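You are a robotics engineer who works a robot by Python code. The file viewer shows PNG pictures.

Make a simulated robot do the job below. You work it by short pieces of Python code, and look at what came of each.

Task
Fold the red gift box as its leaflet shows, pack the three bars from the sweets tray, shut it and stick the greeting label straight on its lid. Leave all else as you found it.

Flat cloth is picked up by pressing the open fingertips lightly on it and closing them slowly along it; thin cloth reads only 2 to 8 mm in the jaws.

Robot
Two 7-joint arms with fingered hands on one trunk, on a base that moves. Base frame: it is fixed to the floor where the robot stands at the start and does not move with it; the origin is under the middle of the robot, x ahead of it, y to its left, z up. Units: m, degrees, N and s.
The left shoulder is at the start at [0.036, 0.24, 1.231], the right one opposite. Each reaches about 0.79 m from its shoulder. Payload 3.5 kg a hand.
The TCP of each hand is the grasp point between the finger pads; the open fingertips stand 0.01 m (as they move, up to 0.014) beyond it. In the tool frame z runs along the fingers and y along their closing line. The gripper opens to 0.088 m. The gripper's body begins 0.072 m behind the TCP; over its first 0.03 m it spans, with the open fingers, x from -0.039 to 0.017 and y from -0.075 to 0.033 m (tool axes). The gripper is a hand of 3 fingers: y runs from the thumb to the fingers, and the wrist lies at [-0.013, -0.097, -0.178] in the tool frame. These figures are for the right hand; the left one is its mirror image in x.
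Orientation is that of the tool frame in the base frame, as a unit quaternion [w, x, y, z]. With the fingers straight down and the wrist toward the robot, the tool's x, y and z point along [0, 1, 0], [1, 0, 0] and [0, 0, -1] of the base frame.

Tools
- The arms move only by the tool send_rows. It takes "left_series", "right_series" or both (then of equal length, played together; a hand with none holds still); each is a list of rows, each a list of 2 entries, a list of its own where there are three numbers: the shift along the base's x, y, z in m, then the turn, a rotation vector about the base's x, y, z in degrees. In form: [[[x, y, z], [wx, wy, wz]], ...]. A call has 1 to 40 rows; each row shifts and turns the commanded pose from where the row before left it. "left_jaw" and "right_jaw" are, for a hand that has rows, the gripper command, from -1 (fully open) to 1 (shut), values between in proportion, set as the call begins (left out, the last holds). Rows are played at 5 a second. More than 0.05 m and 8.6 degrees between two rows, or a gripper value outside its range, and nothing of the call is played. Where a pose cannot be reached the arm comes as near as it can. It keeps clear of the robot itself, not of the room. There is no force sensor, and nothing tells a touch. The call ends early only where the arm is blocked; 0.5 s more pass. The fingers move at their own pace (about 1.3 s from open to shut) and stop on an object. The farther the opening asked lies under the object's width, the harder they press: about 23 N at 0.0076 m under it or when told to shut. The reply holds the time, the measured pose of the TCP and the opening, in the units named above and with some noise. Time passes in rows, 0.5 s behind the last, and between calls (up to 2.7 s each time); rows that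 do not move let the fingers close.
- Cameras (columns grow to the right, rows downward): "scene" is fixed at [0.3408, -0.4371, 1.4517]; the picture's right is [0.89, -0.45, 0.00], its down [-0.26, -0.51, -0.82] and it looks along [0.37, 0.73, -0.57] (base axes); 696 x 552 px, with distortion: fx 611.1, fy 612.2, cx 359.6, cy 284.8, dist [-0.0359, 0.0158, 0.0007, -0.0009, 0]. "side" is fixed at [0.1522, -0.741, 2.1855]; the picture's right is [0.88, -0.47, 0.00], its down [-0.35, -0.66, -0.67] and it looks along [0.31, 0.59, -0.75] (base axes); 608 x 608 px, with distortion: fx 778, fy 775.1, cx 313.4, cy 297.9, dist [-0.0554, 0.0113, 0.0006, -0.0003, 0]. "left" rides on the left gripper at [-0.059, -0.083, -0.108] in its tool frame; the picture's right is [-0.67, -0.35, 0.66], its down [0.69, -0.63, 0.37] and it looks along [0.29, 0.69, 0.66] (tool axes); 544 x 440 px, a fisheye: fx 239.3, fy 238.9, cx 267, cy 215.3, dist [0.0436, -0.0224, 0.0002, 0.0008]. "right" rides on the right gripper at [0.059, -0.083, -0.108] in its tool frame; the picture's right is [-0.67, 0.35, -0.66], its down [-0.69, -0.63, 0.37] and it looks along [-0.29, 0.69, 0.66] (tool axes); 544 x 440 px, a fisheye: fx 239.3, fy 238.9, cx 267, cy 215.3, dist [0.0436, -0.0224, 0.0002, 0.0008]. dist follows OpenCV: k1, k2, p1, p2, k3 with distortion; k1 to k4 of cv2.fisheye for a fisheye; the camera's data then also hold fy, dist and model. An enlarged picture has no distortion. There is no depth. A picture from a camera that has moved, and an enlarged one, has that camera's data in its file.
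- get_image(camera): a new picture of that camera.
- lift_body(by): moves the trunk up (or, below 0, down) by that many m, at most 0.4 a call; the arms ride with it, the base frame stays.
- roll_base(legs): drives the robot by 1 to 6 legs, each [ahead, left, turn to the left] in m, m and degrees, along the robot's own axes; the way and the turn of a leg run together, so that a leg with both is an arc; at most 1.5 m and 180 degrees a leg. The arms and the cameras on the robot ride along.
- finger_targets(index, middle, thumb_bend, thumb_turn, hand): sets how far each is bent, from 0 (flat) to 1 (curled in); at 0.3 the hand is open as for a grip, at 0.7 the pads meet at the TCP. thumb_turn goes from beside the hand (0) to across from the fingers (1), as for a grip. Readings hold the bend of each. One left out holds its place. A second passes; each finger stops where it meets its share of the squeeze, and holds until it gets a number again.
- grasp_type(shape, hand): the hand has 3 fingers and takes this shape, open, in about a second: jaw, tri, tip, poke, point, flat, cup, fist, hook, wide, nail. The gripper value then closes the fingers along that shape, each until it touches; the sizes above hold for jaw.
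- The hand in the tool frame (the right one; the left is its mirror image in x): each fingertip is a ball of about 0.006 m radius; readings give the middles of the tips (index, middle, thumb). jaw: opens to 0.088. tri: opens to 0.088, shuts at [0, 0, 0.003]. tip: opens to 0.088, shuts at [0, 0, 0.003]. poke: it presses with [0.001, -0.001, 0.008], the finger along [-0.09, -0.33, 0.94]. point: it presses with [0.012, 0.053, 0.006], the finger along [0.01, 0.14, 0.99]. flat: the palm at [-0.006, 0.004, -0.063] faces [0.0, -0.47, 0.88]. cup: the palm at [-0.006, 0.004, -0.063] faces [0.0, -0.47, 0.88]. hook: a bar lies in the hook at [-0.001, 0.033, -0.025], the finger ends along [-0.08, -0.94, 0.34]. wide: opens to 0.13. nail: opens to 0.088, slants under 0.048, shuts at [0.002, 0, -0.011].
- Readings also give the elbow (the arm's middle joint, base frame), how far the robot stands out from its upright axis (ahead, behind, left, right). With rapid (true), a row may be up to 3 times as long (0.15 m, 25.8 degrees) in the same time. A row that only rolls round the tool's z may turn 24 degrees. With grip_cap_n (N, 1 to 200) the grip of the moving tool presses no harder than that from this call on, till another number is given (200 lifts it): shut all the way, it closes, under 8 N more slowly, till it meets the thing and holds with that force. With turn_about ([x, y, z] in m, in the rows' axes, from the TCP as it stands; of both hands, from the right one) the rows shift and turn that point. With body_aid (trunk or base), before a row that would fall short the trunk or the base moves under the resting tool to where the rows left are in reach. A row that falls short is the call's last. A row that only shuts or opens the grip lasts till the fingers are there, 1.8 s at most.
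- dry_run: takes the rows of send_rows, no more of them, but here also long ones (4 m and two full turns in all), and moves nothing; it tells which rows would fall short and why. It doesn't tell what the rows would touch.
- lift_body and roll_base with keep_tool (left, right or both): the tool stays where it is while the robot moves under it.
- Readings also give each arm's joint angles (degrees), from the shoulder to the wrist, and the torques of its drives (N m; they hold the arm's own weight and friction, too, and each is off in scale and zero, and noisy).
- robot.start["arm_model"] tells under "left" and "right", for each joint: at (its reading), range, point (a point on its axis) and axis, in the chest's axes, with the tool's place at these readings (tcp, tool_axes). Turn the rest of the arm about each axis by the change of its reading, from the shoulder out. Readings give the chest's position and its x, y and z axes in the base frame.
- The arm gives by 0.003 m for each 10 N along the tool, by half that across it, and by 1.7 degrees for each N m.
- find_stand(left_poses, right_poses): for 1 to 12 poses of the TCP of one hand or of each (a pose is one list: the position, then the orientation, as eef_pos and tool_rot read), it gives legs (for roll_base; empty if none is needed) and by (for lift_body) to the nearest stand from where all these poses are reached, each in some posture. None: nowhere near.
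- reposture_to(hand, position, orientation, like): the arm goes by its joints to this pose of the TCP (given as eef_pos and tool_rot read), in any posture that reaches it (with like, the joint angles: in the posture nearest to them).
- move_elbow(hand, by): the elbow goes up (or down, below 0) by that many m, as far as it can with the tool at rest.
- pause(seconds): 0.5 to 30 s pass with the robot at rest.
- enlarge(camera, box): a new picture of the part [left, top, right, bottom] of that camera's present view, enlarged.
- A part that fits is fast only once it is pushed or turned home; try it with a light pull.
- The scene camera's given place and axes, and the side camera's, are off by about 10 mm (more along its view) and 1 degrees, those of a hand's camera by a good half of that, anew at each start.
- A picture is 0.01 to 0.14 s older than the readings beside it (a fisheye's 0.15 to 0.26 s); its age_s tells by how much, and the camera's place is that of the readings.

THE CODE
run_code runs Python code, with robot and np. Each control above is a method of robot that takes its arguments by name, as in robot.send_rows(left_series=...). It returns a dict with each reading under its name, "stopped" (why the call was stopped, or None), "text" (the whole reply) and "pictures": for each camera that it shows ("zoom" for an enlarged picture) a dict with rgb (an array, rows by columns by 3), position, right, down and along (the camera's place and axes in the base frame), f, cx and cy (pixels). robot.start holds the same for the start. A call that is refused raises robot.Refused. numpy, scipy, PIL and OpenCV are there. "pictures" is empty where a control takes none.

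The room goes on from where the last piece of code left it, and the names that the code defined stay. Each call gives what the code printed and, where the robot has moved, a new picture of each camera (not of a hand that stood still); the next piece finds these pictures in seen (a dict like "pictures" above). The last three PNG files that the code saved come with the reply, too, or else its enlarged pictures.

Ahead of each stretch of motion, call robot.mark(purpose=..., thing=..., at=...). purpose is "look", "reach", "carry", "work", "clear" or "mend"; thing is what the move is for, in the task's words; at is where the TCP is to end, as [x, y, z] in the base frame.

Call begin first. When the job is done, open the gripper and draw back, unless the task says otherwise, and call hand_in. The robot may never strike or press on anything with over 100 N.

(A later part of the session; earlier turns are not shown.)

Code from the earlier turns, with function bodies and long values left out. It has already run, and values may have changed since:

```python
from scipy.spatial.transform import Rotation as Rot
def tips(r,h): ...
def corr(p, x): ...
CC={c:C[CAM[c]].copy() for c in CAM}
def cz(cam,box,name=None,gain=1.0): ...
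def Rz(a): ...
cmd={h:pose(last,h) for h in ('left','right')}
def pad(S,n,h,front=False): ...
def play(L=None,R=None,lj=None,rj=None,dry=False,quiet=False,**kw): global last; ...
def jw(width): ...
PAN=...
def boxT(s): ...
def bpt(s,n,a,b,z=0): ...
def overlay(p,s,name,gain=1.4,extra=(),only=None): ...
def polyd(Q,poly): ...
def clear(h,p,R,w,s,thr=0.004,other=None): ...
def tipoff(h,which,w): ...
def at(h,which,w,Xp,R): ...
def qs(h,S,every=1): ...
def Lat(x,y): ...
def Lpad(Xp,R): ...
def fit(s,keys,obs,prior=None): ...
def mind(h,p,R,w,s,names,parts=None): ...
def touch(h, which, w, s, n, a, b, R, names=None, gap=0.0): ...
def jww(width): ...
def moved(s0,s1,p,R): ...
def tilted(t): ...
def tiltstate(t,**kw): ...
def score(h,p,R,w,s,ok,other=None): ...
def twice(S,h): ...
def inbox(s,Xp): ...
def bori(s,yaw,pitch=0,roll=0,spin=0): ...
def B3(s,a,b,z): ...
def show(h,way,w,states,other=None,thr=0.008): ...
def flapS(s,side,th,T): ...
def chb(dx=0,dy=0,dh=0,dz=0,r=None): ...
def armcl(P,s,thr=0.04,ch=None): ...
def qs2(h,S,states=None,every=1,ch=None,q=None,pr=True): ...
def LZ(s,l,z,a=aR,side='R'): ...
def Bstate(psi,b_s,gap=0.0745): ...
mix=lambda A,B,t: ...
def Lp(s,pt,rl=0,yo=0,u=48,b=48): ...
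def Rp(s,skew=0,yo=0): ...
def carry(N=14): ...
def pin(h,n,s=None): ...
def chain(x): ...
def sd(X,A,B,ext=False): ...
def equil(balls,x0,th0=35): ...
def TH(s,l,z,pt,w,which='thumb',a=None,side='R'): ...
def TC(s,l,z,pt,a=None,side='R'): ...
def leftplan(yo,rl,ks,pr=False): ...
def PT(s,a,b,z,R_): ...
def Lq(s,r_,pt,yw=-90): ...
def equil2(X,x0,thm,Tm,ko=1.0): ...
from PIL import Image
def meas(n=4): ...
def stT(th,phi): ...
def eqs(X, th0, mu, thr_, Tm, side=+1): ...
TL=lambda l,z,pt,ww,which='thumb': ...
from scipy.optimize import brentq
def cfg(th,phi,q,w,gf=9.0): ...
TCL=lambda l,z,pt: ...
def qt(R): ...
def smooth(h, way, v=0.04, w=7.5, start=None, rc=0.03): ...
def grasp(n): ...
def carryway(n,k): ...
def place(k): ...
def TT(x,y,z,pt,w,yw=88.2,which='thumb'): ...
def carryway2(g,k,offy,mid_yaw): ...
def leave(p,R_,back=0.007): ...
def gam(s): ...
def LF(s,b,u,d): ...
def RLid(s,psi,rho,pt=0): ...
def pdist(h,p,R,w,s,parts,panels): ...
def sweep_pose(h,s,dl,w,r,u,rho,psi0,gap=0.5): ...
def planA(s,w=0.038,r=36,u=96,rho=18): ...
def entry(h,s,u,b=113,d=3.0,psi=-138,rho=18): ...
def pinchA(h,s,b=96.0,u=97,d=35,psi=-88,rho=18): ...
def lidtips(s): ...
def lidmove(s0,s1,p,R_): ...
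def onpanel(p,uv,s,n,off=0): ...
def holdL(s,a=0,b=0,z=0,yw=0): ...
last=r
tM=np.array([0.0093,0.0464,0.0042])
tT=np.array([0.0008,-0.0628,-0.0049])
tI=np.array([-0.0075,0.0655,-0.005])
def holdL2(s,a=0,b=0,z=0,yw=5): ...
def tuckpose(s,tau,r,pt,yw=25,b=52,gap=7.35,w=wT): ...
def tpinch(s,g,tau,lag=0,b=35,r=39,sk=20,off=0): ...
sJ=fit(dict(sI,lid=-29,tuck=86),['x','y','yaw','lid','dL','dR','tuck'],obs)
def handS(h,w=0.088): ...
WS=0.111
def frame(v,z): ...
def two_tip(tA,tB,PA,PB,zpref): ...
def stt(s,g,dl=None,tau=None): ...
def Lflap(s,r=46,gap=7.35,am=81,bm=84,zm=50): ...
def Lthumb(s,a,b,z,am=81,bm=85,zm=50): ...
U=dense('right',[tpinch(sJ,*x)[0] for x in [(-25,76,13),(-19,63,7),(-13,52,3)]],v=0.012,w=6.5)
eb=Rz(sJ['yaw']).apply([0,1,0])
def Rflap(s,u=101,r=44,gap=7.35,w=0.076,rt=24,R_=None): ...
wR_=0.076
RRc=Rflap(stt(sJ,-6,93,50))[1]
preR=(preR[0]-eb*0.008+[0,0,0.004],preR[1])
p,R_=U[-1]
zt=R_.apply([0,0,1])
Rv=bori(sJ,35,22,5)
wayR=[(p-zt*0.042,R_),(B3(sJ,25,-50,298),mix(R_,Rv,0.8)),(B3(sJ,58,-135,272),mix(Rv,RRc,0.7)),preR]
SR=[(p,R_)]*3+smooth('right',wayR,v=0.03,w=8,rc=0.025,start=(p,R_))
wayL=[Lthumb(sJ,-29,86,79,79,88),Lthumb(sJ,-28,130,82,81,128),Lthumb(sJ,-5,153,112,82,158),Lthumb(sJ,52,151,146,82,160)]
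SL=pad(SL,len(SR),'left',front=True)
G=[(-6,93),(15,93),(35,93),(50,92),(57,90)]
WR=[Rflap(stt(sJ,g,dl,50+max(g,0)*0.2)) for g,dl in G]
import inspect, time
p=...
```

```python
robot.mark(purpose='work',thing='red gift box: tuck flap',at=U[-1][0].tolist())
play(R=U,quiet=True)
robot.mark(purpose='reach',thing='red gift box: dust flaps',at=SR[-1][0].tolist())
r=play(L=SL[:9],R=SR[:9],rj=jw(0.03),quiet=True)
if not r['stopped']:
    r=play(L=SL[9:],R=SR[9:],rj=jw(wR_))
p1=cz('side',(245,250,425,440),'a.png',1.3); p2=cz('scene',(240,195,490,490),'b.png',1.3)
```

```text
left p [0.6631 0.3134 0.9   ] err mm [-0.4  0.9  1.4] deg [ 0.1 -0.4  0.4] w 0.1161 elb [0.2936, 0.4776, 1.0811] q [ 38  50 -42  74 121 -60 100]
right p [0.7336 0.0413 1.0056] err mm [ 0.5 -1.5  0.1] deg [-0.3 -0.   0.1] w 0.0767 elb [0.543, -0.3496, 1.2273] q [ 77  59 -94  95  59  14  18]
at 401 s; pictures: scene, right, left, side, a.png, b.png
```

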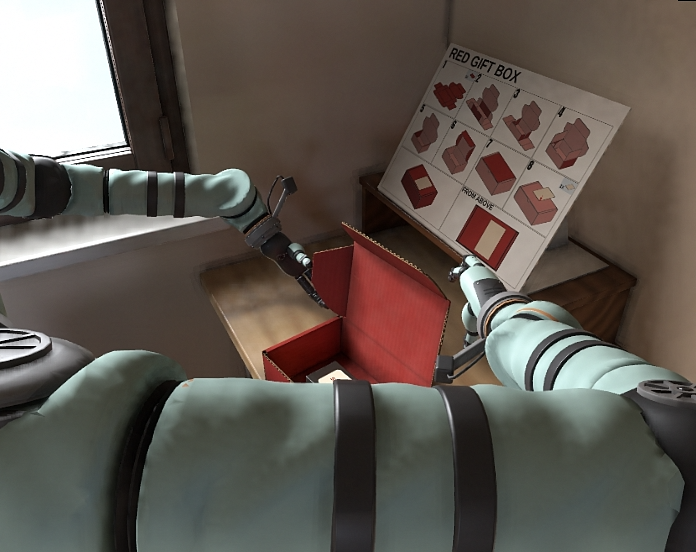

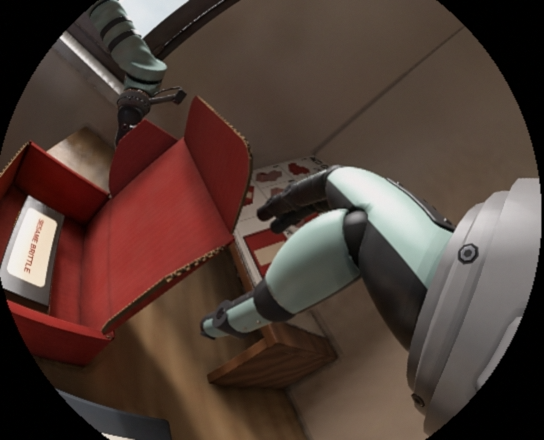

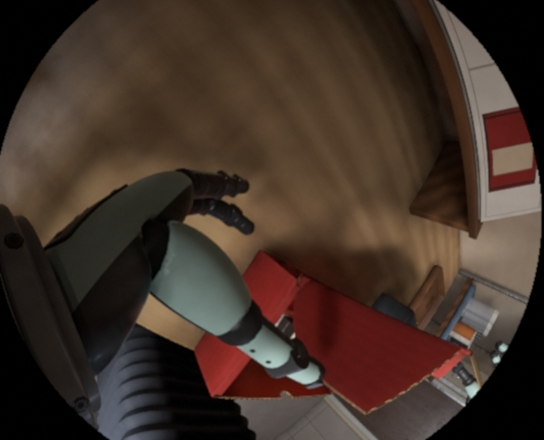

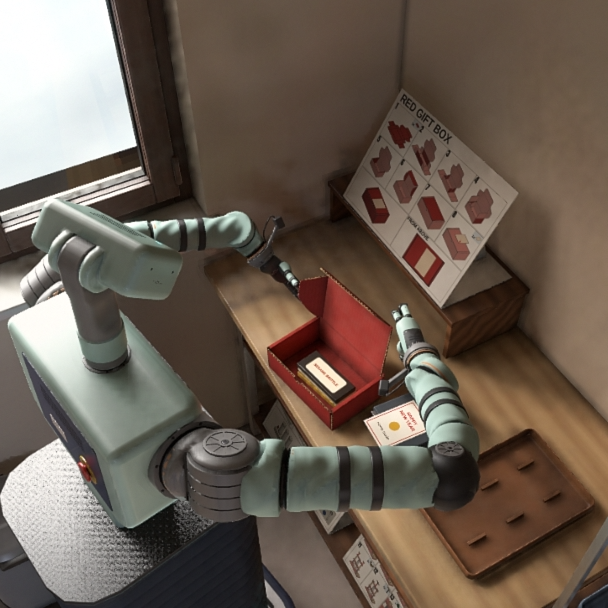

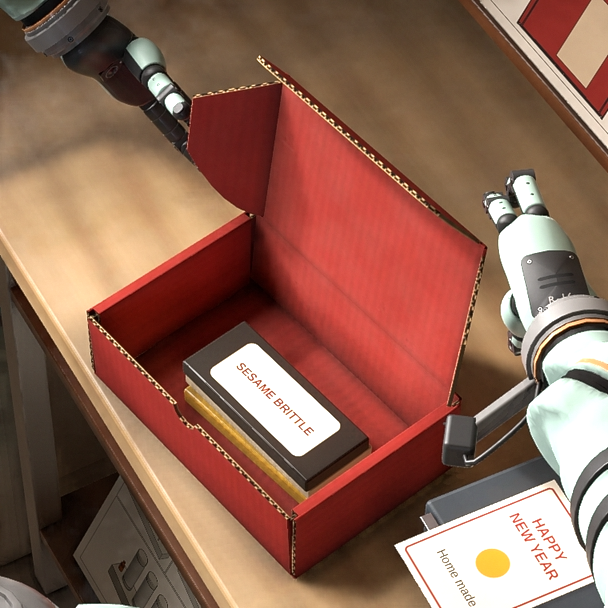

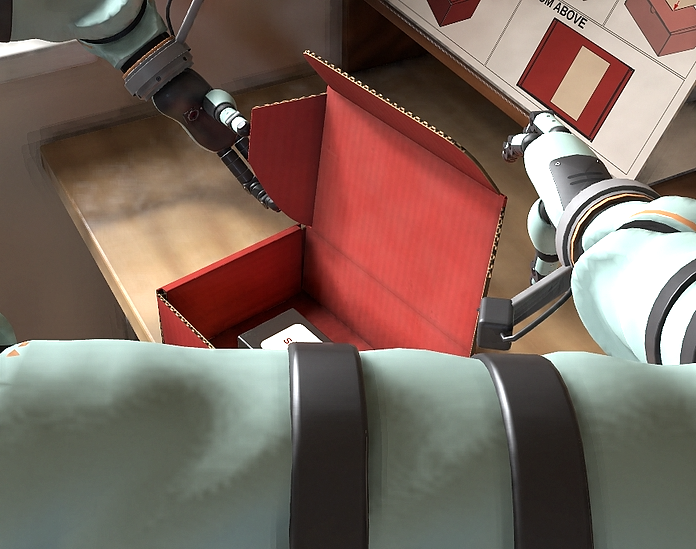

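```python
for n,v in PAN.items(): print(n,v[0],v[1],v[2],np.round(v[3]*1000).astype(int).tolist() if np.abs(v[3]).max()<1 else v[3])
s0=dict(stt(sJ,-10,52,50))
overlay(p1,s0,'a.png',1.3,only=['lid','tuck','dL','dR','front','back']); overlay(p2,s0,'b.png',1.3,only=['lid','tuck','dL','dR','front','back'])
pr=seen['right']; 
print(pr.keys(), CC.keys())
```

```text
floor None None None [(-69, -107), (-69, 107), (69, 107), (69, -107)]
front floor (-69, 0) (-1, 0) [(-69, -105.7), (-69, 105.7), (-137, 105.7), (-137, -105.7)]
back floor (69, 0) (1, 0) [(69, -105.7), (69, 105.7), (137, 105.7), (137, -105.7)]
eFL front (0, 104.3) (0, 1) [(-72, 104.3), (-72, 164), (-76, 168), (-119, 168), (-132, 144), (-134, 104.3)]
eFR front (0, -104.3) (0, -1) [(-72, -104.3), (-72, -164), (-76, -168), (-119, -168), (-132, -144), (-134, -104.3)]
eBL back (0, 104.3) (0, 1) [(72, 104.3), (72, 164), (76, 168), (119, 168), (132, 144), (134, 104.3)]
eBR back (0, -104.3) (0, -1) [(72, -104.3), (72, -164), (76, -168), (119, -168), (132, -144), (134, -104.3)]
lid back (137, 0) (1, 0) [(137, -97), (137, 97), (270, 97), (270, -97)]
dL lid (0, 97) (0, 1) [(139, 97), (141, 110), (149, 122), (162, 134), (180, 147), (195, 156), (244, 156), (263, 97)]
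dR lid (0, -97) (0, -1) [(139, -97), (141, -110), (149, -122), (162, -134), (180, -147), (195, -156), (244, -156), (263, -97)]
tuck lid (270, 0) (1, 0) [(270, -93), (270, 93), (313, 93), (326, 87), (333, 73), (333, -73), (326, -87), (313, -93)]
oL floor (0, 107) (0, 1) [(-70.5, 107), (-70.5, 175), (70.5, 175), (70.5, 107)]
sL oL (0, 175) (0, 1) [(-66, 175), (-66, 181.5), (66, 181.5), (66, 175)]
iL sL (0, 181.5) (0, 1) [(-66, 181.5), (-63, 247.5), (63, 247.5), (66, 181.5)]
oR floor (0, -107) (0, -1) [(-70.5, -107), (-70.5, -175), (70.5, -175), (70.5, -107)]
sR oR (0, -175) (0, -1) [(-66, -175), (-66, -181.5), (66, -181.5), (66, -175)]
iR sR (0, -181.5) (0, -1) [(-66, -181.5), (-63, -247.5), (63, -247.5), (66, -181.5)]
dict_keys(['position', 'right', 'down', 'along', 'f', 'cx', 'cy', 'fy', 'dist', 'model', 'age_s', 'rgb']) dict_keys(['scene', 'side', 'left', 'right'])
at 401 s; pictures: a.png, b.png
```

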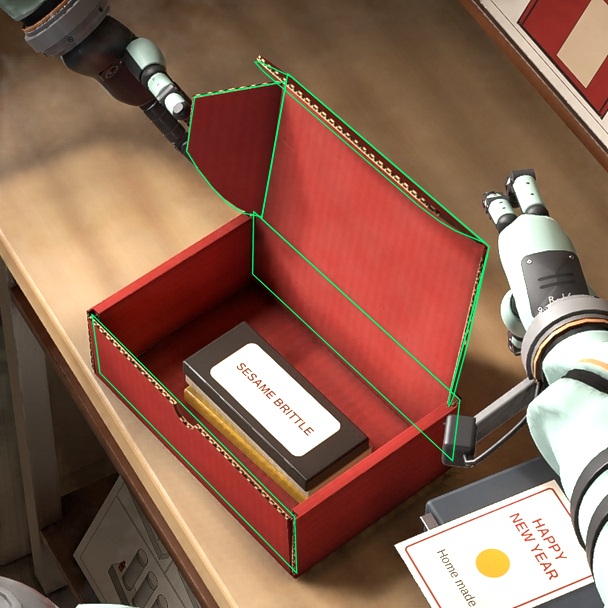

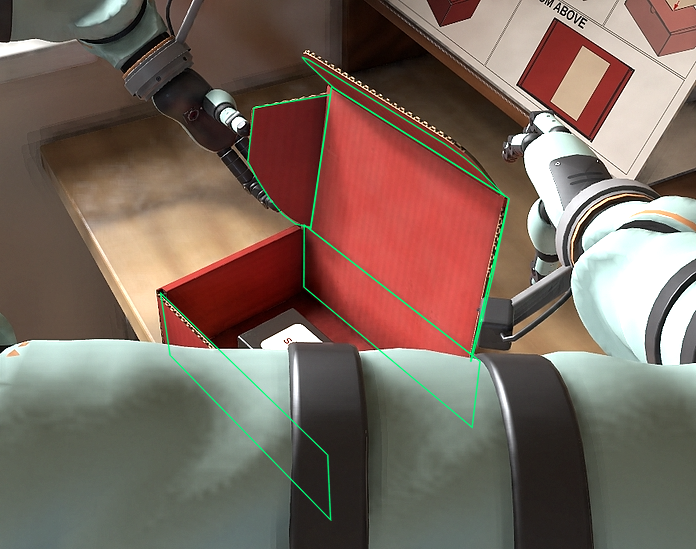

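```python
obs=[(p1,'dL',(244,156),(193,97)),(p1,'dL',(195,156),(186,150)),(p1,'dL',(263,97),(282,83)),(p1,'tuck',(313,93),(258,58)),(p1,'lid',(270,-97),(486,246)),
(p1,'front',(-137,105.7),(90,312)),(p1,'front',(-137,-105.7),(294,518)),(p1,'floor',(-69,-107),(295,575)),(p1,'floor',(-69,107),(95,372)),
(p2,'dL',(244,156),(251,107)),(p2,'dL',(195,156),(248,163)),(p2,'dL',(263,97),(327,93)),(p2,'tuck',(313,93),(305,54)),(p2,'lid',(270,-97),(506,197)),(p2,'front',(-137,105.7),(158,291)),(p2,'lid',(137,97),(311,227))]
sK=fit(s0,['x','y','yaw','lid','tuck','dL'],obs); print(gam(sK))
pR=corr(seen['right'],CC['right']); pL=corr(seen['left'],CC['left'])
overlay(pR,sK,'a.png',1.5,only=['lid','tuck','dL','dR','front','back']); overlay(pL,sK,'b.png',1.5,only=['lid','tuck','dL','dR','front','back'])
for n in 'ab': 
    im=Image.open(n+'.png'); im.resize((im.width*2,im.height*2),Image.LANCZOS).save(n+'.png')
```

```text
{'x': 0.623, 'y': 0.1454, 'yaw': 11.8, 'lid': -8.0, 'tuck': 45.1, 'dL': 51.6} res [-1  0 -2  1  1 -2  1  0  0  1  0  1 -2 -2  1 -2  2 -1  0  1 -2 -2  1  1  1  5  0  1  1  1 -2  2]
-9.365553306865166
at 401 s; pictures: a.png, b.png
```

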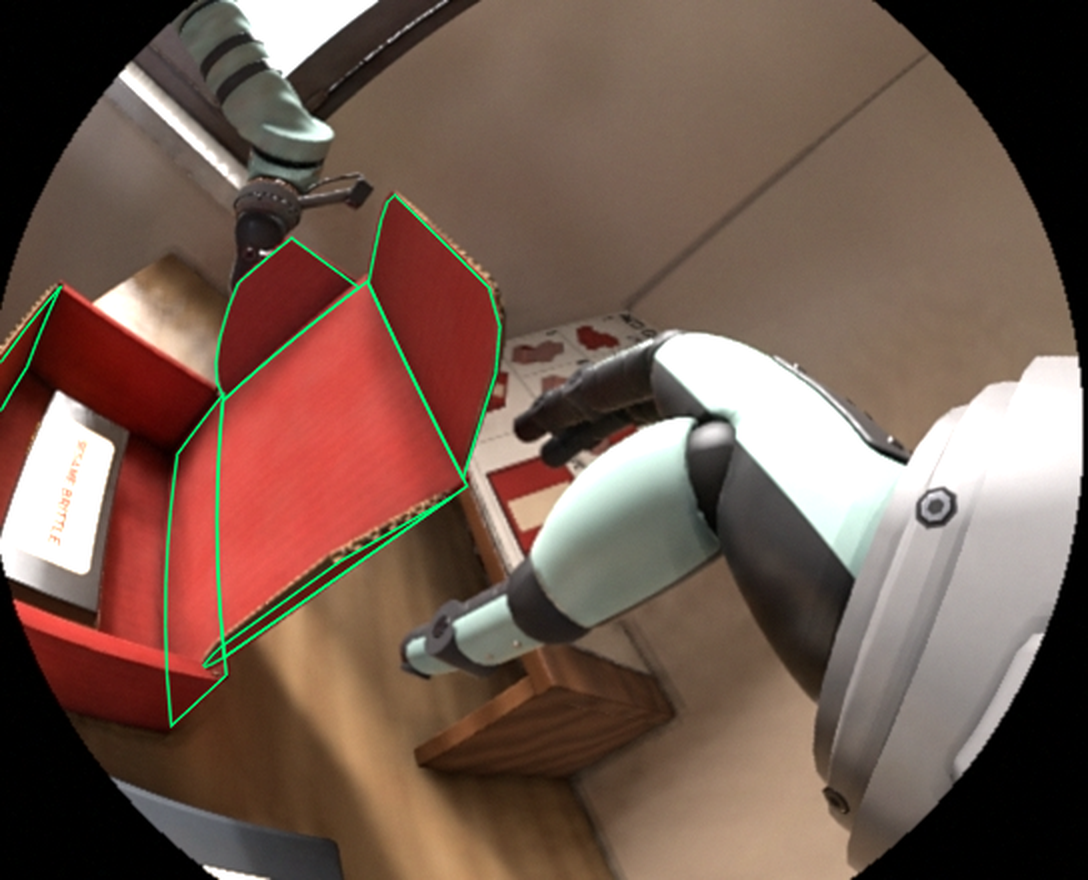

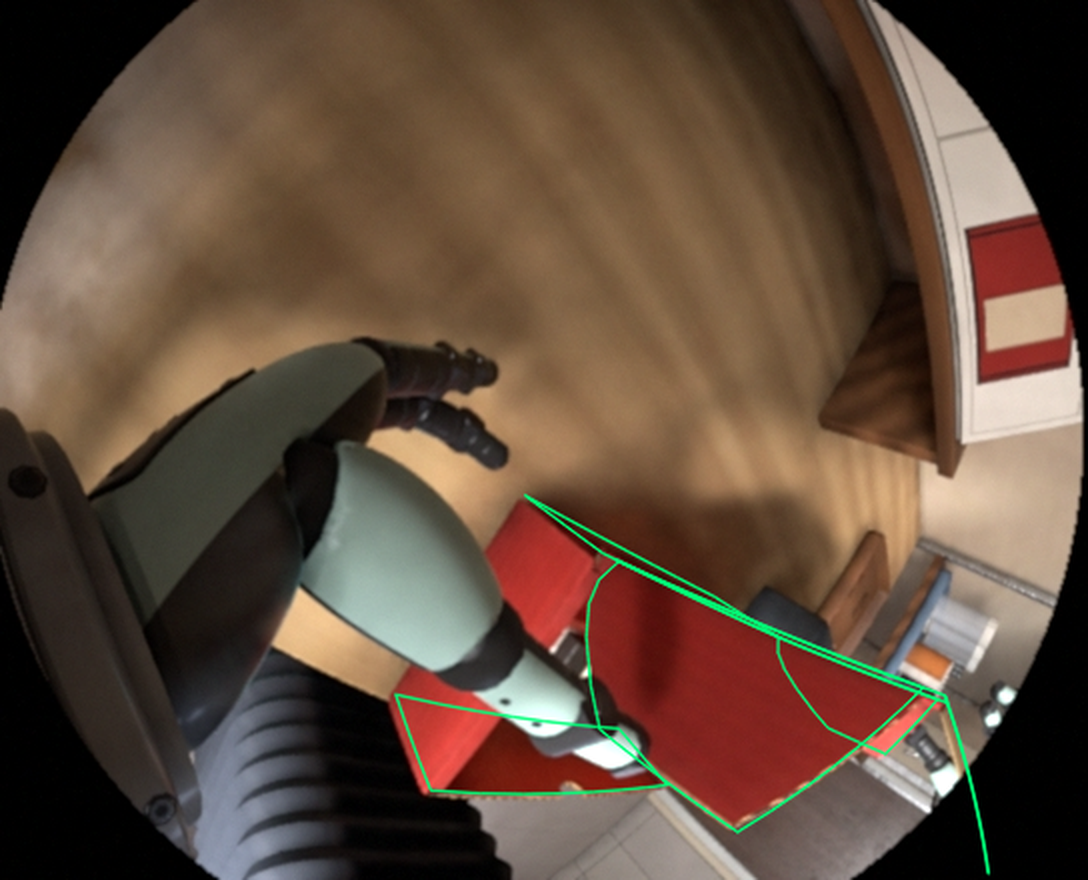

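```python
sK['dR']=56.0
g0=gam(sK)
print(tips(last,'left'),tips(last,'right')) if False else None
print('tM,tT,tI',tM,tT,tI)
lidtips(sK)
print('RRc vs cmd',np.degrees((RRc*cmd['right'][1].inv()).magnitude()))
for g in (-9,0,10,20,30,40,50,57):
    st=stt(sK,g,93,46); p,R=Rflap(st)
    print(g,inbox(sK,p),np.round(R.as_rotvec(degrees=True)),np.round(np.degrees((R*RRc.inv()).magnitude())),clear('right',p,R,0.076,st,0.003))
for g,dl,bm in ((-9,52,112),(-9,70,105),(-9,85,95),(-5,93,90),(10,93,90),(25,93,90),(40,93,90),(48,93,90)):
    st=stt(sK,g,dl,46); (p,R),u=Lflap(st,bm=bm)
    print(g,dl,inbox(sK,p),np.round(R.as_rotvec(degrees=True)),'u',round(u),clear('left',p,R,WS,st,0.003))
```

```text
tM,tT,tI [0.0093 0.0464 0.0042] [ 0.0008 -0.0628 -0.0049] [-0.0075  0.0655 -0.005 ]
RRc vs cmd 3.578124016646457e-15
-9 [ 64. -76. 204.] [ 39. 158.  52.] 8.0 {'thumb-dR': 0, 'index-tuck': 0}
0 [ 42. -74. 200.] [ 26. 161.  58.] 4.0 {'thumb-dR': 0, 'index-tuck': 0}
10 [ 20. -74. 193.] [ 13. 162.  66.] 13.0 {'thumb-dR': 0, 'index-tuck': 0}
20 [ -1. -74. 182.] [ -1. 165.  71.] 23.0 {'thumb-dR': 0, 'index-tuck': 0}
30 [-19. -74. 168.] [  17. -161.  -70.] 34.0 {'thumb-dR': 0, 'index-tuck': 0}
40 [-34. -73. 150.] [  31. -157.  -65.] 43.0 {'thumb-dR': 0, 'index-tuck': 0, 'middle-tuck': 1}
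50 [-46. -73. 131.] [  43. -153.  -60.] 52.0 {'thumb-dR': 0, 'index-tuck': 1, 'middle-tuck': 0}
57 [-52. -74. 117.] [  51. -150.  -56.] 58.0 {'thumb-dR': 0, 'index-tuck': 3, 'middle-tuck': 0}
-9 52 [ 74. 120.  96.] [   9.  108. -114.] u 82 {'thumb-dL': 0}
-9 70 [ 70. 112.  96.] [  14.  108. -109.] u 79 {'thumb-dL': 0}
-9 85 [ 68. 101.  95.] [  16.  108. -107.] u 76 {'thumb-dL': 0}
-5 93 [65. 95. 94.] [  19.  107. -103.] u 75 {'thumb-dL': 0}
10 93 [56. 95. 90.] [ 30. 101. -95.] u 76 {'thumb-dL': 0}
25 93 [48. 95. 84.] [ 39.  94. -87.] u 77 {'thumb-dL': 0}
40 93 [42. 95. 76.] [ 48.  88. -78.] u 80 {'thumb-dL': 0}
48 93 [39. 95. 72.] [ 52.  84. -74.] u 82 {'thumb-dL': 0}
at 401 s; pictures: none, as the robot has not moved
```

```python
A_L=[];A_R=[];A_s=[]
seq=[(-9,42,117),(-9,50,113),(-8.5,58,109),(-8,66,105),(-7,74,100),(-6,82,96),(-4,88,92),(-2,93,90)]
for g,dl,bm in seq:
    st=stt(sK,g,dl,45); 
    A_L.append(Lflap(st,bm=bm)[0]); A_R.append(Rflap(st,R_=RRc) if dl<90 else Rflap(st)); 
    sa=stt(sK,g,max(dl,52),45); sa['dR']=max(dl,56); A_s.append(sa)
print('cur',inbox(sK,cmd['left'][0]),inbox(sK,cmd['right'][0]))
for l,r_,st in zip(A_L,A_R,A_s):
    print(round(gam(st)),st['dL'],inbox(sK,l[0]),clear('left',*l,WS,st,0.006),inbox(sK,r_[0]),clear('right',*r_,0.076,st,0.008), 'at g=-9:',clear('right',*r_,0.076,stt(st,-9),0.008))
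B_L=[];B_R=[];B_s=[]
for g in (2,7,12,17,22,27,32,36,40,44,47,49):
    st=stt(sK,g,93,46); B_L.append(Lflap(st,bm=90)[0]); B_R.append(Rflap(st)); B_s.append(st)
qs2('right',A_R+B_R,A_s+B_s,every=2); qs2('left',A_L+B_L,A_s+B_s,every=2)
play(L=A_L+B_L,R=A_R+B_R,dry=True)
```

```text
cur [ 74. 155.  97.] [  87. -123.  204.]
-9 52 [ 77. 125.  97.] {} [  80. -106.  200.] {} at g=-9: {}
-9 52 [ 75. 122.  96.] {'thumb-dL': 2, 'middle-oL': 6} [  75. -102.  201.] {'thumb-dR': 5, 'index-tuck': 6} at g=-9: {'thumb-dR': 5, 'index-tuck': 6}
-8 58 [ 72. 117.  96.] {'middle-back': 5, 'middle-eBL': 5, 'thumb-dL': 0, 'middle-oL': 4} [ 70. -98. 201.] {'thumb-dR': 0, 'index-tuck': 3} at g=-9: {'thumb-dR': 0, 'index-tuck': 2}
-8 66 [ 70. 113.  96.] {'middle-back': 4, 'middle-eBL': 4, 'thumb-dL': 0, 'middle-oL': 4} [ 65. -93. 202.] {'thumb-dR': 0, 'index-tuck': 1} at g=-9: {'thumb-dR': -1, 'index-tuck': -2}
-7 74 [ 68. 107.  95.] {'middle-back': 4, 'middle-eBL': 4, 'thumb-dL': 0, 'middle-oL': 4} [ 61. -87. 202.] {'thumb-dR': 0, 'index-tuck': -1} at g=-9: {'thumb-dR': -1, 'index-tuck': -6, 'middle-tuck': 5}
-6 82 [ 66. 103.  95.] {'middle-back': 4, 'middle-eBL': 4, 'thumb-dL': 0, 'middle-oL': 4} [ 57. -82. 202.] {'thumb-dR': 0, 'index-tuck': -2, 'middle-tuck': 8} at g=-9: {'thumb-dR': -1, 'index-tuck': -9, 'middle-tuck': 2}
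-4 88 [64. 98. 94.] {'middle-back': 4, 'middle-eBL': 5, 'thumb-dL': 0, 'middle-oL': 4} [ 52. -77. 200.] {'thumb-dR': 0, 'index-tuck': -2, 'middle-tuck': 8} at g=-9: {'thumb-dR': 0, 'index-tuck': -5, 'middle-tuck': -3}
-2 93 [63. 95. 94.] {'middle-back': 4, 'middle-eBL': 5, 'thumb-dL': 0, 'middle-oL': 4} [ 47. -75. 201.] {'thumb-dR': 0, 'index-tuck': 0} at g=-9: {'thumb-dR': 1, 'index-tuck': -1, 'middle-tuck': -5}
1 [0.718 0.061 1.003] [ 68  57 -81  98  57   3  19] err 0.000 elb [ 0.54 -0.35  1.19] wr [ 0.66 -0.12  1.09] {}
3 [0.706 0.068 1.004] [ 63  56 -74 100  55  -2  21] err 0.000 elb [ 0.53 -0.36  1.17] wr [ 0.65 -0.11  1.09] {}
5 [0.695 0.077 1.004] [ 59  54 -69 102  52  -7  23] err 0.000 elb [ 0.53 -0.36  1.15] wr [ 0.64 -0.1   1.09] {}
7 [0.684 0.082 1.003] [ 51  51 -61 104  47 -10  23] err 0.000 elb [ 0.51 -0.36  1.12] wr [ 0.63 -0.1   1.08] {}
9 [0.664 0.078 0.997] [ 61  56 -78 102  43  11  22] err 0.000 elb [ 0.53 -0.36  1.16] wr [ 0.63 -0.11  1.06] {}
11 [0.643 0.074 0.988] [ 65  55 -87  97  26  28  29] err 0.000 elb [ 0.54 -0.35  1.17] wr [ 0.65 -0.12  1.04] {}
13 [0.625 0.07  0.974] [ 66  53 -90  90   9  43  36] err 0.000 elb [ 0.54 -0.34  1.17] wr [ 0.66 -0.12  1.02] {}
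15 [0.61  0.068 0.96 ] [ 66  49 -89  83  -6  55  40] err 0.000 elb [ 0.55 -0.32  1.16] wr [ 0.68 -0.11  1.01] {}
17 [0.6   0.066 0.945] [ 66  45 -88  78 -18  64  42] err 0.000 elb [ 0.55 -0.31  1.15] wr [ 0.69 -0.1   1.01] {}
19 [0.594 0.064 0.935] [ 65  43 -86  74 -26  70  43] err 0.000 elb [ 0.55 -0.29  1.14] wr [ 0.7 -0.1  1. ] {}
1 [0.671 0.28  0.898] [ 39  39 -35  58 136 -73  89] err 0.000 elb [0.32 0.44 1.05] wr [0.59 0.45 0.97] {}
3 [0.668 0.27  0.898] [ 35  38 -33  63 131 -68  85] err 0.000 elb [0.31 0.44 1.04] wr [0.58 0.44 0.97] {}
5 [0.667 0.259 0.897] [ 33  38 -32  68 126 -63  83] err 0.000 elb [0.3  0.43 1.03] wr [0.58 0.43 0.97] {}
7 [0.665 0.252 0.896] [ 31  38 -31  72 121 -58  80] err 0.000 elb [0.29 0.43 1.03] wr [0.57 0.42 0.96] {}
9 [0.66  0.251 0.893] [ 27  37 -29  74 120 -54  71] err 0.000 elb [0.27 0.43 1.01] wr [0.55 0.41 0.95] {}
11 [0.654 0.249 0.889] [ 24  34 -26  74 120 -52  60] err 0.000 elb [0.26 0.42 1.  ] wr [0.54 0.41 0.94] {}
13 [0.65  0.248 0.885] [ 21  31 -22  74 122 -51  48] err 0.000 elb [0.25 0.41 0.99] wr [0.53 0.41 0.92] {}
15 [0.646 0.248 0.88 ] [ 19  28 -18  73 124 -51  37] err 0.000 elb [0.24 0.39 0.98] wr [0.52 0.41 0.91] {}
17 [0.643 0.247 0.876] [ 18  25 -15  71 127 -53  26] err 0.000 elb [0.24 0.38 0.97] wr [0.52 0.4  0.89] {}
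19 [0.642 0.247 0.873] [ 18  23 -13  69 129 -55  20] err 0.000 elb [0.24 0.37 0.97] wr [0.51 0.4  0.88] {}
20 rows; every row is in reach
left fingertips at the last pose, as now bent (base frame): [[0.708, 0.269, 0.863], [0.684, 0.252, 0.853], [0.581, 0.241, 0.884]]
right fingertips at the last pose, as now bent (base frame): [[0.572, 0.092, 0.961], [0.584, 0.099, 0.961], [0.611, 0.038, 0.902]]
at 401 s; pictures: scene, side
```

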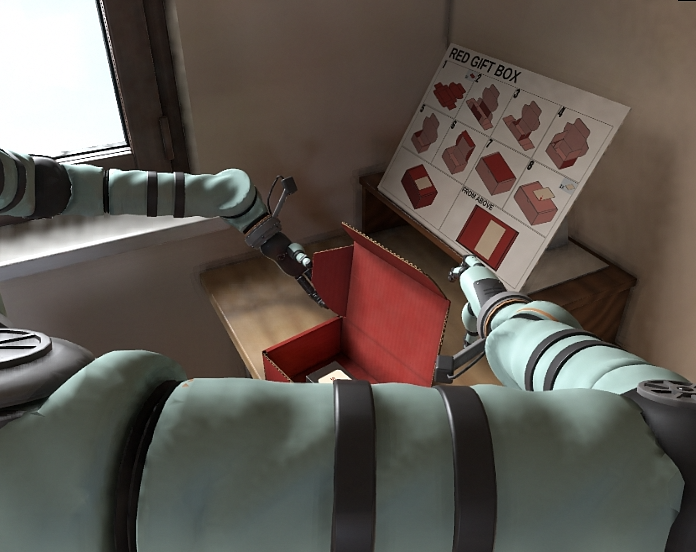

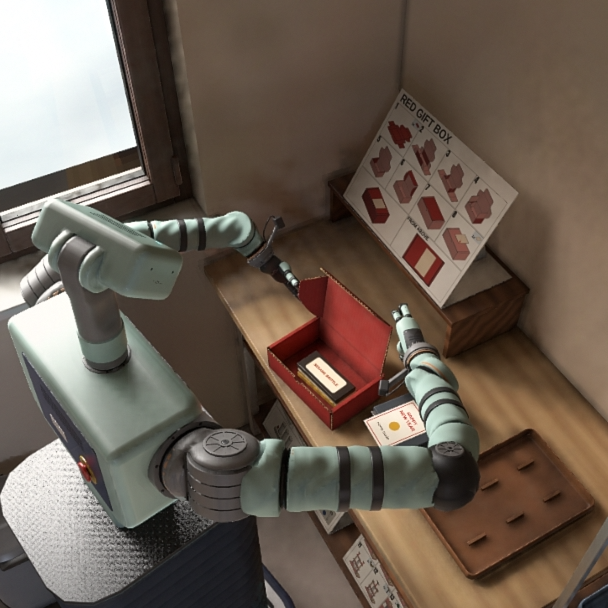

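```python
eb=Rz(sK['yaw']).apply([0,1,0]); ea=Rz(sK['yaw']).apply([1,0,0])
A_L=[];A_R=[];A_s=[]
seq=[(-9,42,117,3),(-9,50,113,5),(-8,58,109,6),(-7,66,105,7),(-5.5,74,100,7),(-4,82,96,7),(-2,88,92,5),(0,93,90,0)]
for g,dl,bm,tl in seq:
    st=stt(sK,g,dl,45); 
    A_L.append(Lflap(st,bm=bm)[0]); A_R.append(Rflap(st,u=102,R_=Rot.from_rotvec(eb*np.radians(tl))*RRc) if dl<90 else Rflap(st,u=102)); 
    sa=stt(sK,g,max(dl,52),45); sa['dR']=max(dl,56); A_s.append(sa)
for l,r_,st in zip(A_L,A_R,A_s):
    print(round(gam(st)),st['dL'],inbox(sK,r_[0]),clear('right',*r_,0.076,st,0.008))
def mid(a,b,t=0.5): return (a[0]+(b[0]-a[0])*t,mix(a[1],b[1],t))
A_L=[mid(cmd['left'],A_L[0],0.25),mid(cmd['left'],A_L[0],0.68)]+A_L; A_R=[mid(cmd['right'],A_R[0],0.25),mid(cmd['right'],A_R[0],0.68)]+A_R
B_L=[];B_R=[];B_s=[]
for g in (4,9,13,16):
    st=stt(sK,g,93,46); B_L.append(Lflap(st,bm=90)[0]); B_R.append(Rflap(st,u=102)); B_s.append(st)
robot.mark(purpose='work',thing='red gift box: dust flaps and lid',at=B_R[-1][0].tolist())
r=play(L=A_L+B_L,R=A_R+B_R)
p1=cz('side',(245,250,425,440),'a.png',1.3); p2=cz('scene',(240,195,490,490),'b.png',1.3)
overlay(p1,B_s[-1],'a.png',1.3,only=['lid','tuck','dL','dR','front']); overlay(p2,B_s[-1],'b.png',1.3,only=['lid','tuck','dL','dR','front'])
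print(lidtips(B_s[-1]))
```

```text
-9 52 [  82. -106.  200.] {}
-9 52 [  78. -102.  200.] {'thumb-dR': 5}
-8 58 [ 72. -98. 200.] {'thumb-dR': 0, 'index-tuck': 7}
-7 66 [ 67. -93. 200.] {'thumb-dR': 0, 'index-tuck': 5}
-6 74 [ 61. -87. 200.] {'thumb-dR': 0, 'index-tuck': 3}
-4 82 [ 56. -82. 199.] {'thumb-dR': 0, 'index-tuck': 2}
-2 88 [ 51. -77. 198.] {'thumb-dR': 0, 'index-tuck': 1}
0 93 [ 42. -74. 200.] {'thumb-dR': 0, 'index-tuck': 0}
left p [0.6539 0.2508 0.8904] err mm [-1.   1.2  0.8] deg [-0.2 -0.5 -0.1] w 0.1166 elb [0.2568, 0.4245, 1.0067] q [ 24  36 -27  76 122 -50  60]
right p [0.6464 0.0733 0.9897] err mm [ 1.2 -1.3  0.5] deg [-0.2  0.   0. ] w 0.0776 elb [0.5451, -0.3464, 1.1999] q [ 73  56 -96  99  41  30  17]
[[[-29, 104, -33], [-19, 93, -5], [74, 102, 50]], [[158, -41, 15], [155, -46, 3], [102, -104, 44]]]
at 404 s; pictures: scene, right, left, side, a.png, b.png
```

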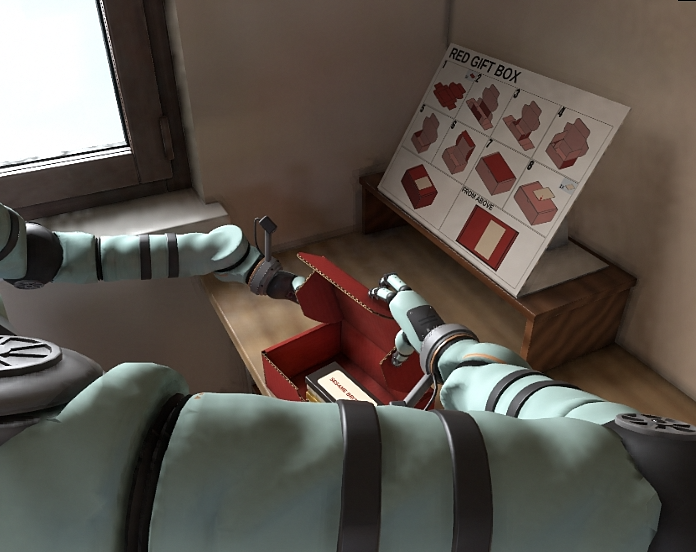

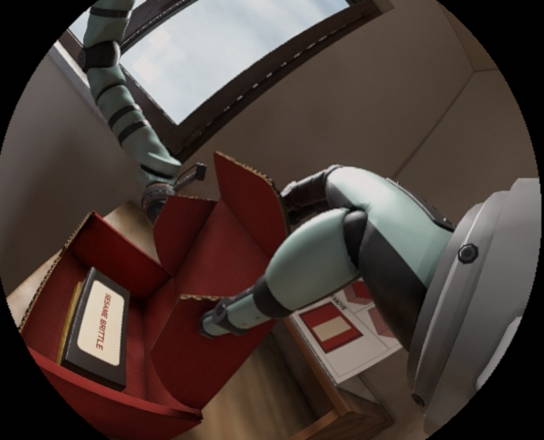

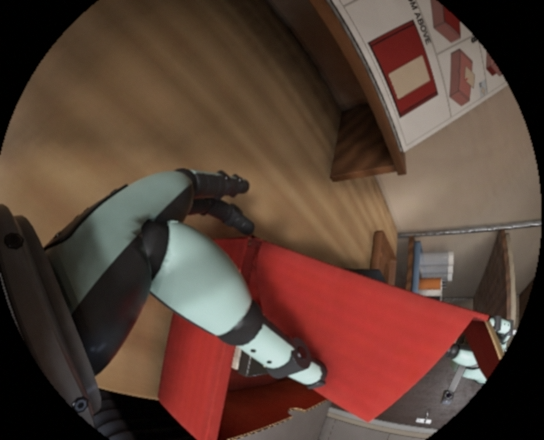

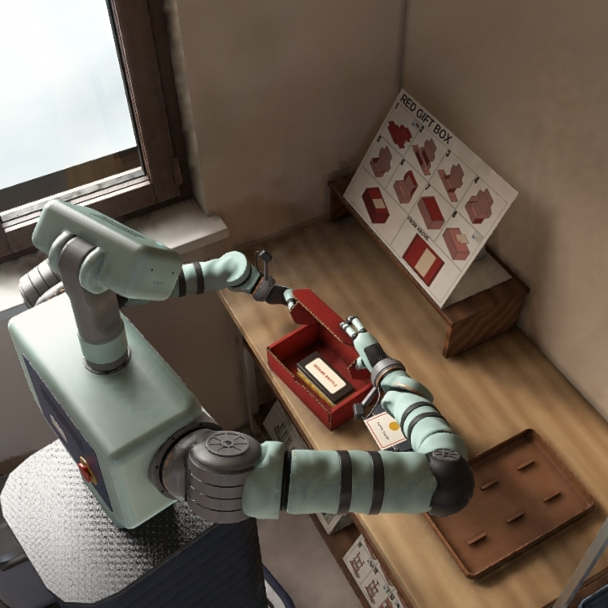

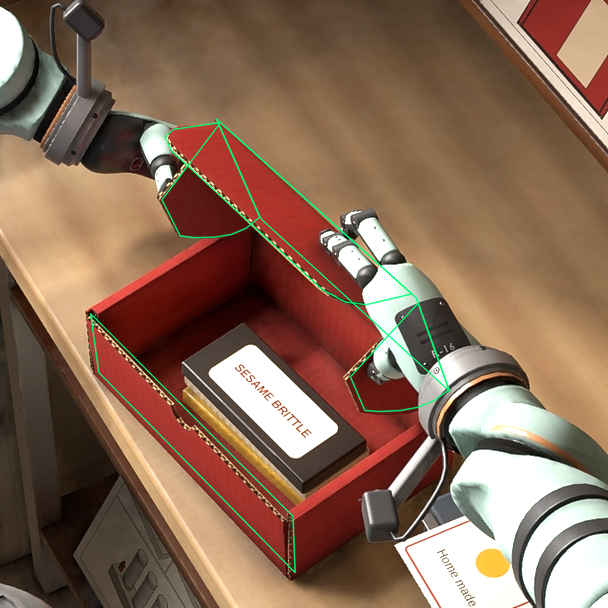

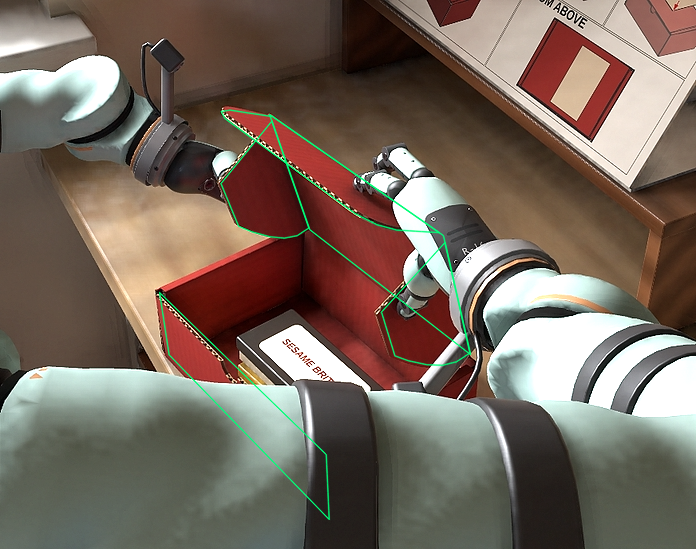

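```python
obs=[(p1,'dL',(244,156),(160,198)),(p1,'dL',(195,156),(180,237)),(p1,'dR',(244,-156),(343,377)),(p1,'dR',(195,-156),(360,412)),(p1,'lid',(270,97),(219,120)),
(p1,'front',(-137,105.7),(88,313)),(p1,'front',(-137,-105.7),(290,519)),(p1,'floor',(-69,-107),(291,577)),(p1,'floor',(-69,107),(93,373)),
(p2,'dL',(244,156),(221,181)),(p2,'dL',(195,156),(242,229)),(p2,'dR',(244,-156),(375,313)),(p2,'dR',(195,-156),(391,358)),(p2,'tuck',(313,93),(228,107)),(p2,'front',(-137,105.7),(156,292)),(p2,'lid',(270,97),(271,115))]
sL_=fit(B_s[-1],['x','y','yaw','lid','tuck','dL','dR'],obs); print(gam(sL_))
print([inbox(sL_,t) for t in tips(last,'left')],[inbox(sL_,t) for t in tips(last,'right')]); print(lidtips(sL_))
pR=corr(seen['right'],CC['right']); pL=corr(seen['left'],CC['left'])
overlay(pR,sL_,'a.png',1.5,only=['lid','tuck','dL','dR','front','back','oR']); overlay(pL,sL_,'b.png',1.5,only=['lid','tuck','dL','dR','front','back','oL'])
for n in 'ab': 
    im=Image.open(n+'.png'); im.resize((im.width*2,im.height*2),Image.LANCZOS).save(n+'.png')
```

```text
{'x': 0.6204, 'y': 0.1441, 'yaw': 10.9, 'lid': 16.8, 'tuck': 44.2, 'dL': 93.4, 'dR': 94.3} res [ 2  2  0  0  2  1 -1  0 -2  0  1  1 -3  0  0  0  3 -2  0  2 -4 -3  1 -1 -1 -1  3  1  2  1 -1 -1]
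15.502632146532363
[array([111., 106.,  49.]), array([82., 95., 51.]), array([  4., 103., 125.])] [array([ 16., -40., 216.]), array([ 28., -45., 217.]), array([   4., -103.,  154.])]
[[[-30, 106, -34], [-20, 95, -7], [73, 103, 49]], [[157, -40, 13], [154, -45, 1], [101, -103, 41]]]
at 404 s; pictures: a.png, b.png
```

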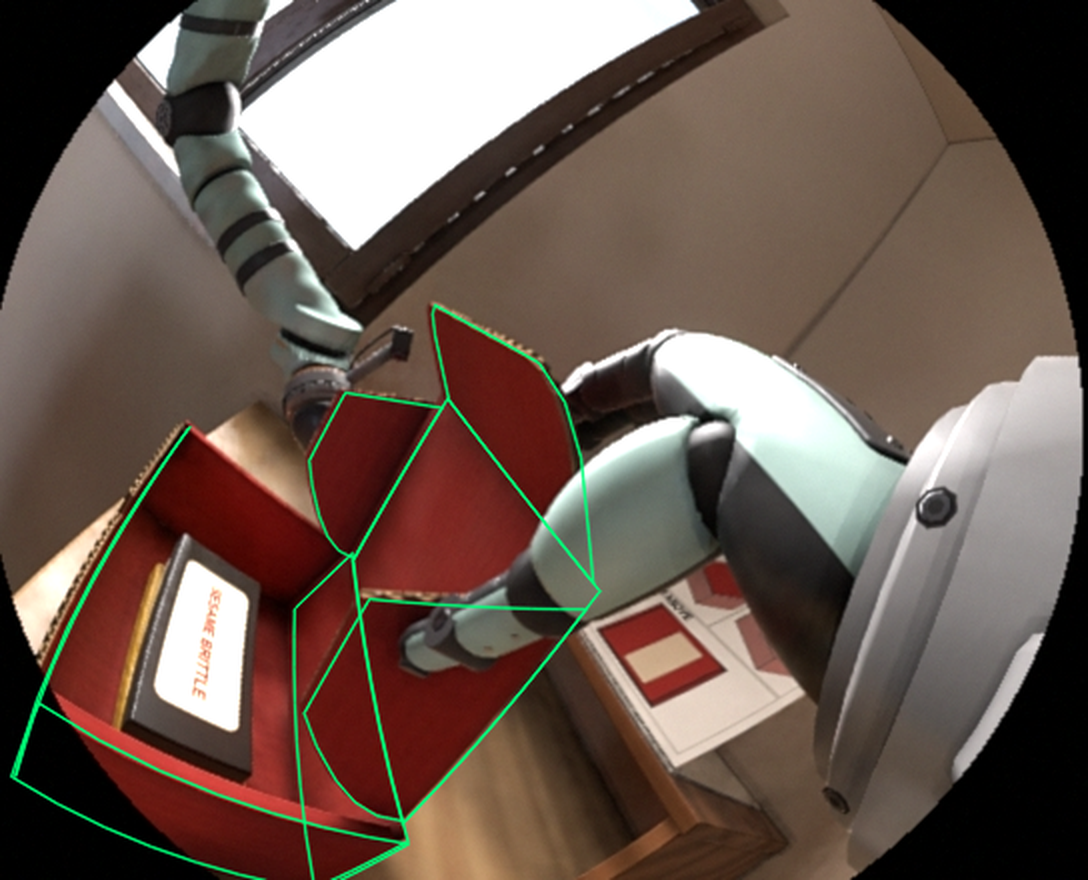

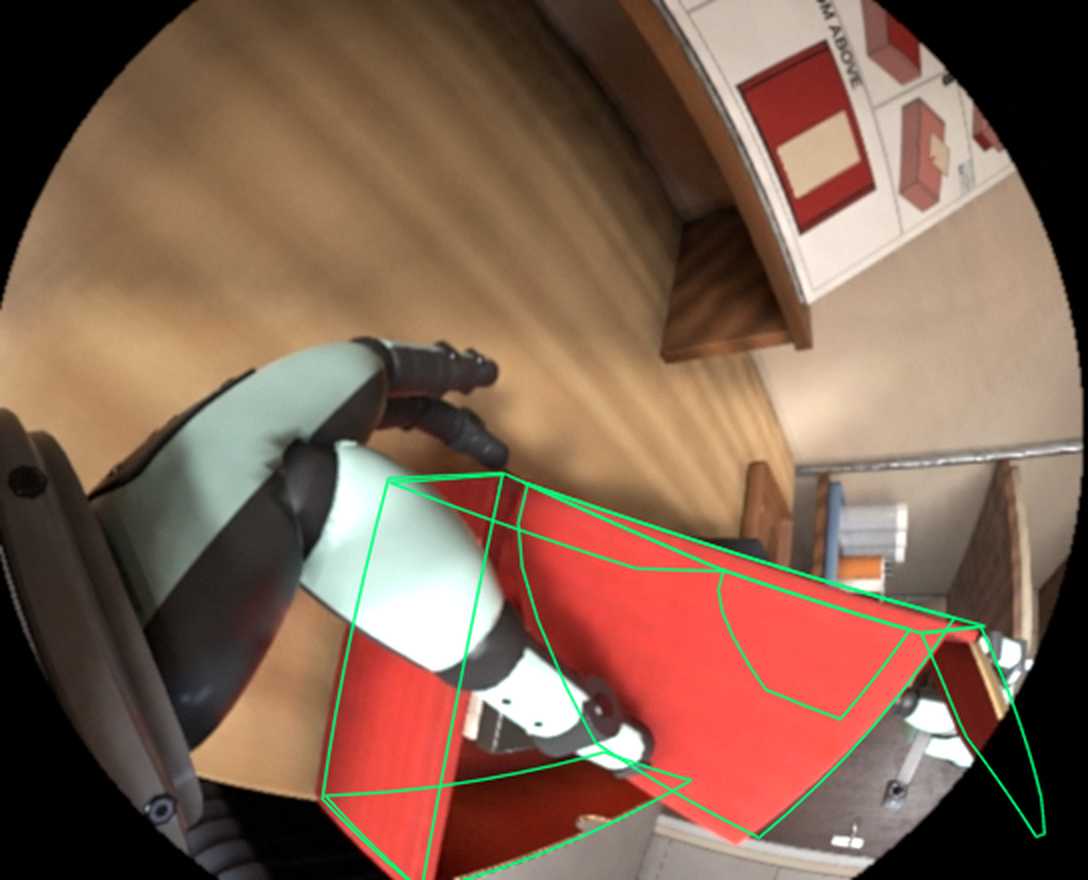

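```python
sB=dict(sL_,yaw=11.0,dL=93.5,dR=94); gB=gam(sB)
B_L=[];B_R=[];B_s=[]
L0=Lflap(stt(sB,gB,93),bm=90)[0]
# offsets now
print('Lflap vs cmd',inbox(sB,L0[0]),inbox(sB,cmd['left'][0]))
gs=(18,22,27,32,36,40,44,47,49.5)
for i,g in enumerate(gs):
    st=stt(sB,g); t=(i+1)/len(gs)
    l=Lflap(stt(sB,g,93),bm=90,am=80,r=47)[0]; l=(l[0]+(cmd['left'][0]-L0[0])*(1-t),l[1])
    B_L.append(l); B_R.append(lidmove(sB,st,*cmd['right'])); B_s.append(st)
    print(g,inbox(sB,l[0]+l[1].apply(tT)),inbox(sB,l[0]+l[1].apply(tM)),clear('left',*l,WS,st,0.005),clear('right',*B_R[-1],0.076,st,0.008))
# R goes on to 57, L thumb out, up, in
C_R=[];C_s=[]
for g in (52,54.5,56.5,57.5): st=stt(sB,g); C_R.append(lidmove(sB,st,*cmd['right'])); C_s.append(st)
print(clear('right',*C_R[-1],0.076,C_s[-1],0.012))
qs2('right',B_R+C_R,B_s+C_s,every=3)
s57=C_s[-1]
for u in (80,85,90):
    X=inbox(s57,LF(s57,88,u,-7.35)); l=Lthumb(s57,*X,am=78,bm=80,zm=50); print(u,X,inbox(s57,l[0]+l[1].apply(tT)),clear('left',*l,WS,s57,0.006))
for zm in (50,58):
  for bm in (70,80,87):
    D=np.linalg.norm(tM-tT); Pm=B3(s57,77.5,bm,zm)
    u=brentq(lambda u:np.linalg.norm(LF(s57,88,u,-7.35)-Pm)-D,40,130); l=two_tip(tT,tM,LF(s57,88,u,-7.35),Pm,-Rz(s57['yaw']).apply([0,1,0]))
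    print(zm,bm,round(u),clear('left',*l,WS,s57,0.006))
```

```text
Lflap vs cmd [53. 95. 88.] [54. 97. 88.]
18 [  3. 103. 126.] [81. 91. 50.] {'middle-back': 4, 'thumb-dL': 2} {'thumb-dR': 0, 'index-tuck': 0, 'middle-tuck': 7}
22 [ -1. 103. 122.] [81. 91. 50.] {'middle-back': 4, 'thumb-dL': 2} {'thumb-dR': 0, 'index-tuck': 0, 'middle-tuck': 7}
27 [ -6. 103. 116.] [81. 91. 50.] {'middle-back': 4, 'thumb-dL': 1} {'thumb-dR': 0, 'index-tuck': 0, 'middle-tuck': 7}
32 [-11. 103. 110.] [81. 91. 50.] {'middle-back': 4, 'thumb-dL': 1} {'thumb-dR': 0, 'index-tuck': 0, 'middle-tuck': 7}
36 [-14. 103. 105.] [81. 91. 50.] {'middle-back': 3, 'thumb-dL': 1} {'thumb-dR': 0, 'index-tuck': 0, 'middle-tuck': 7}
40 [-17. 102.  99.] [80. 91. 50.] {'middle-back': 3, 'thumb-dL': 1} {'thumb-dR': 0, 'index-tuck': 0, 'middle-tuck': 7}
44 [-20. 102.  94.] [80. 90. 50.] {'middle-back': 3, 'middle-eBL': 5, 'thumb-dL': 1} {'thumb-dR': 0, 'index-tuck': 0, 'middle-tuck': 7}
47 [-22. 102.  89.] [80. 90. 50.] {'middle-back': 3, 'middle-eBL': 5, 'thumb-dL': 1} {'thumb-dR': 0, 'index-tuck': 0, 'middle-tuck': 7}
49.5 [-23. 102.  86.] [80. 90. 50.] {'middle-back': 3, 'middle-eBL': 5, 'thumb-dL': 0, 'middle-oL': 5} {'thumb-dR': 0, 'index-tuck': 0, 'middle-tuck': 7}
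{'thumb-dR': 0, 'index-tuck': 0, 'middle-tuck': 7, 'thumb-sR': 12, 'thumb-iR': 12}
2 [0.623 0.07  0.975] [ 56  56 -79 103  29  23  12] err 0.000 elb [ 0.52 -0.37  1.14] wr [ 0.61 -0.13  1.02] {}
5 [0.602 0.066 0.954] [ 42  53 -69 105  16  22   3] err 0.000 elb [ 0.48 -0.38  1.09] wr [ 0.58 -0.13  0.99] {}
8 [0.59  0.064 0.936] [ 34  50 -64 103   6  25  -4] err 0.000 elb [ 0.45 -0.38  1.06] wr [ 0.56 -0.14  0.96] {}
11 [0.583 0.062 0.921] [ 29  47 -61 101  -2  29  -9] err 0.000 elb [ 0.44 -0.38  1.04] wr [ 0.55 -0.14  0.94] {}
12 [0.582 0.062 0.919] [ 28  47 -60 101  -3  30 -10] err 0.000 elb [ 0.43 -0.38  1.03] wr [ 0.55 -0.14  0.94] {}
80 [  7.  88. 117.] [ -2.  89. 125.] {'middle-back': 1, 'middle-eBL': 3, 'thumb-lid': 1, 'thumb-dL': 1, 'middle-oL': 2}
85 [  3.  88. 120.] [ -2.  89. 125.] {'middle-back': 1, 'middle-eBL': 3, 'thumb-lid': 0, 'thumb-dL': 0, 'middle-oL': 2}
90 [ -1.  88. 123.] [ -2.  88. 124.] {'middle-back': 1, 'middle-eBL': 3, 'thumb-lid': -1, 'thumb-dL': -1, 'middle-oL': 2}
50 70 91 {'middle-back': 0, 'middle-eBL': 4, 'thumb-lid': -2, 'thumb-dL': -2, 'middle-oL': 4}
50 80 93 {'middle-back': 0, 'middle-eBL': 2, 'thumb-lid': -1, 'thumb-dL': -1, 'middle-oL': 1}
50 87 93 {'middle-back': 0, 'middle-eBL': 1, 'thumb-lid': -1, 'thumb-dL': -1, 'middle-oL': 0, 'middle-iL': 6}
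58 70 97 {'middle-back': 0, 'middle-eBL': 4, 'middle-lid': 5, 'thumb-lid': -1, 'thumb-dL': -1, 'middle-oL': 4}
58 80 98 {'middle-back': 0, 'middle-eBL': 2, 'middle-lid': 5, 'thumb-lid': -1, 'thumb-dL': -1, 'middle-oL': 1}
58 87 98 {'middle-back': 0, 'middle-eBL': 1, 'middle-lid': 5, 'thumb-lid': -1, 'thumb-dL': -1, 'middle-oL': 1, 'middle-iL': 5}
at 404 s; pictures: none, as the robot has not moved
```

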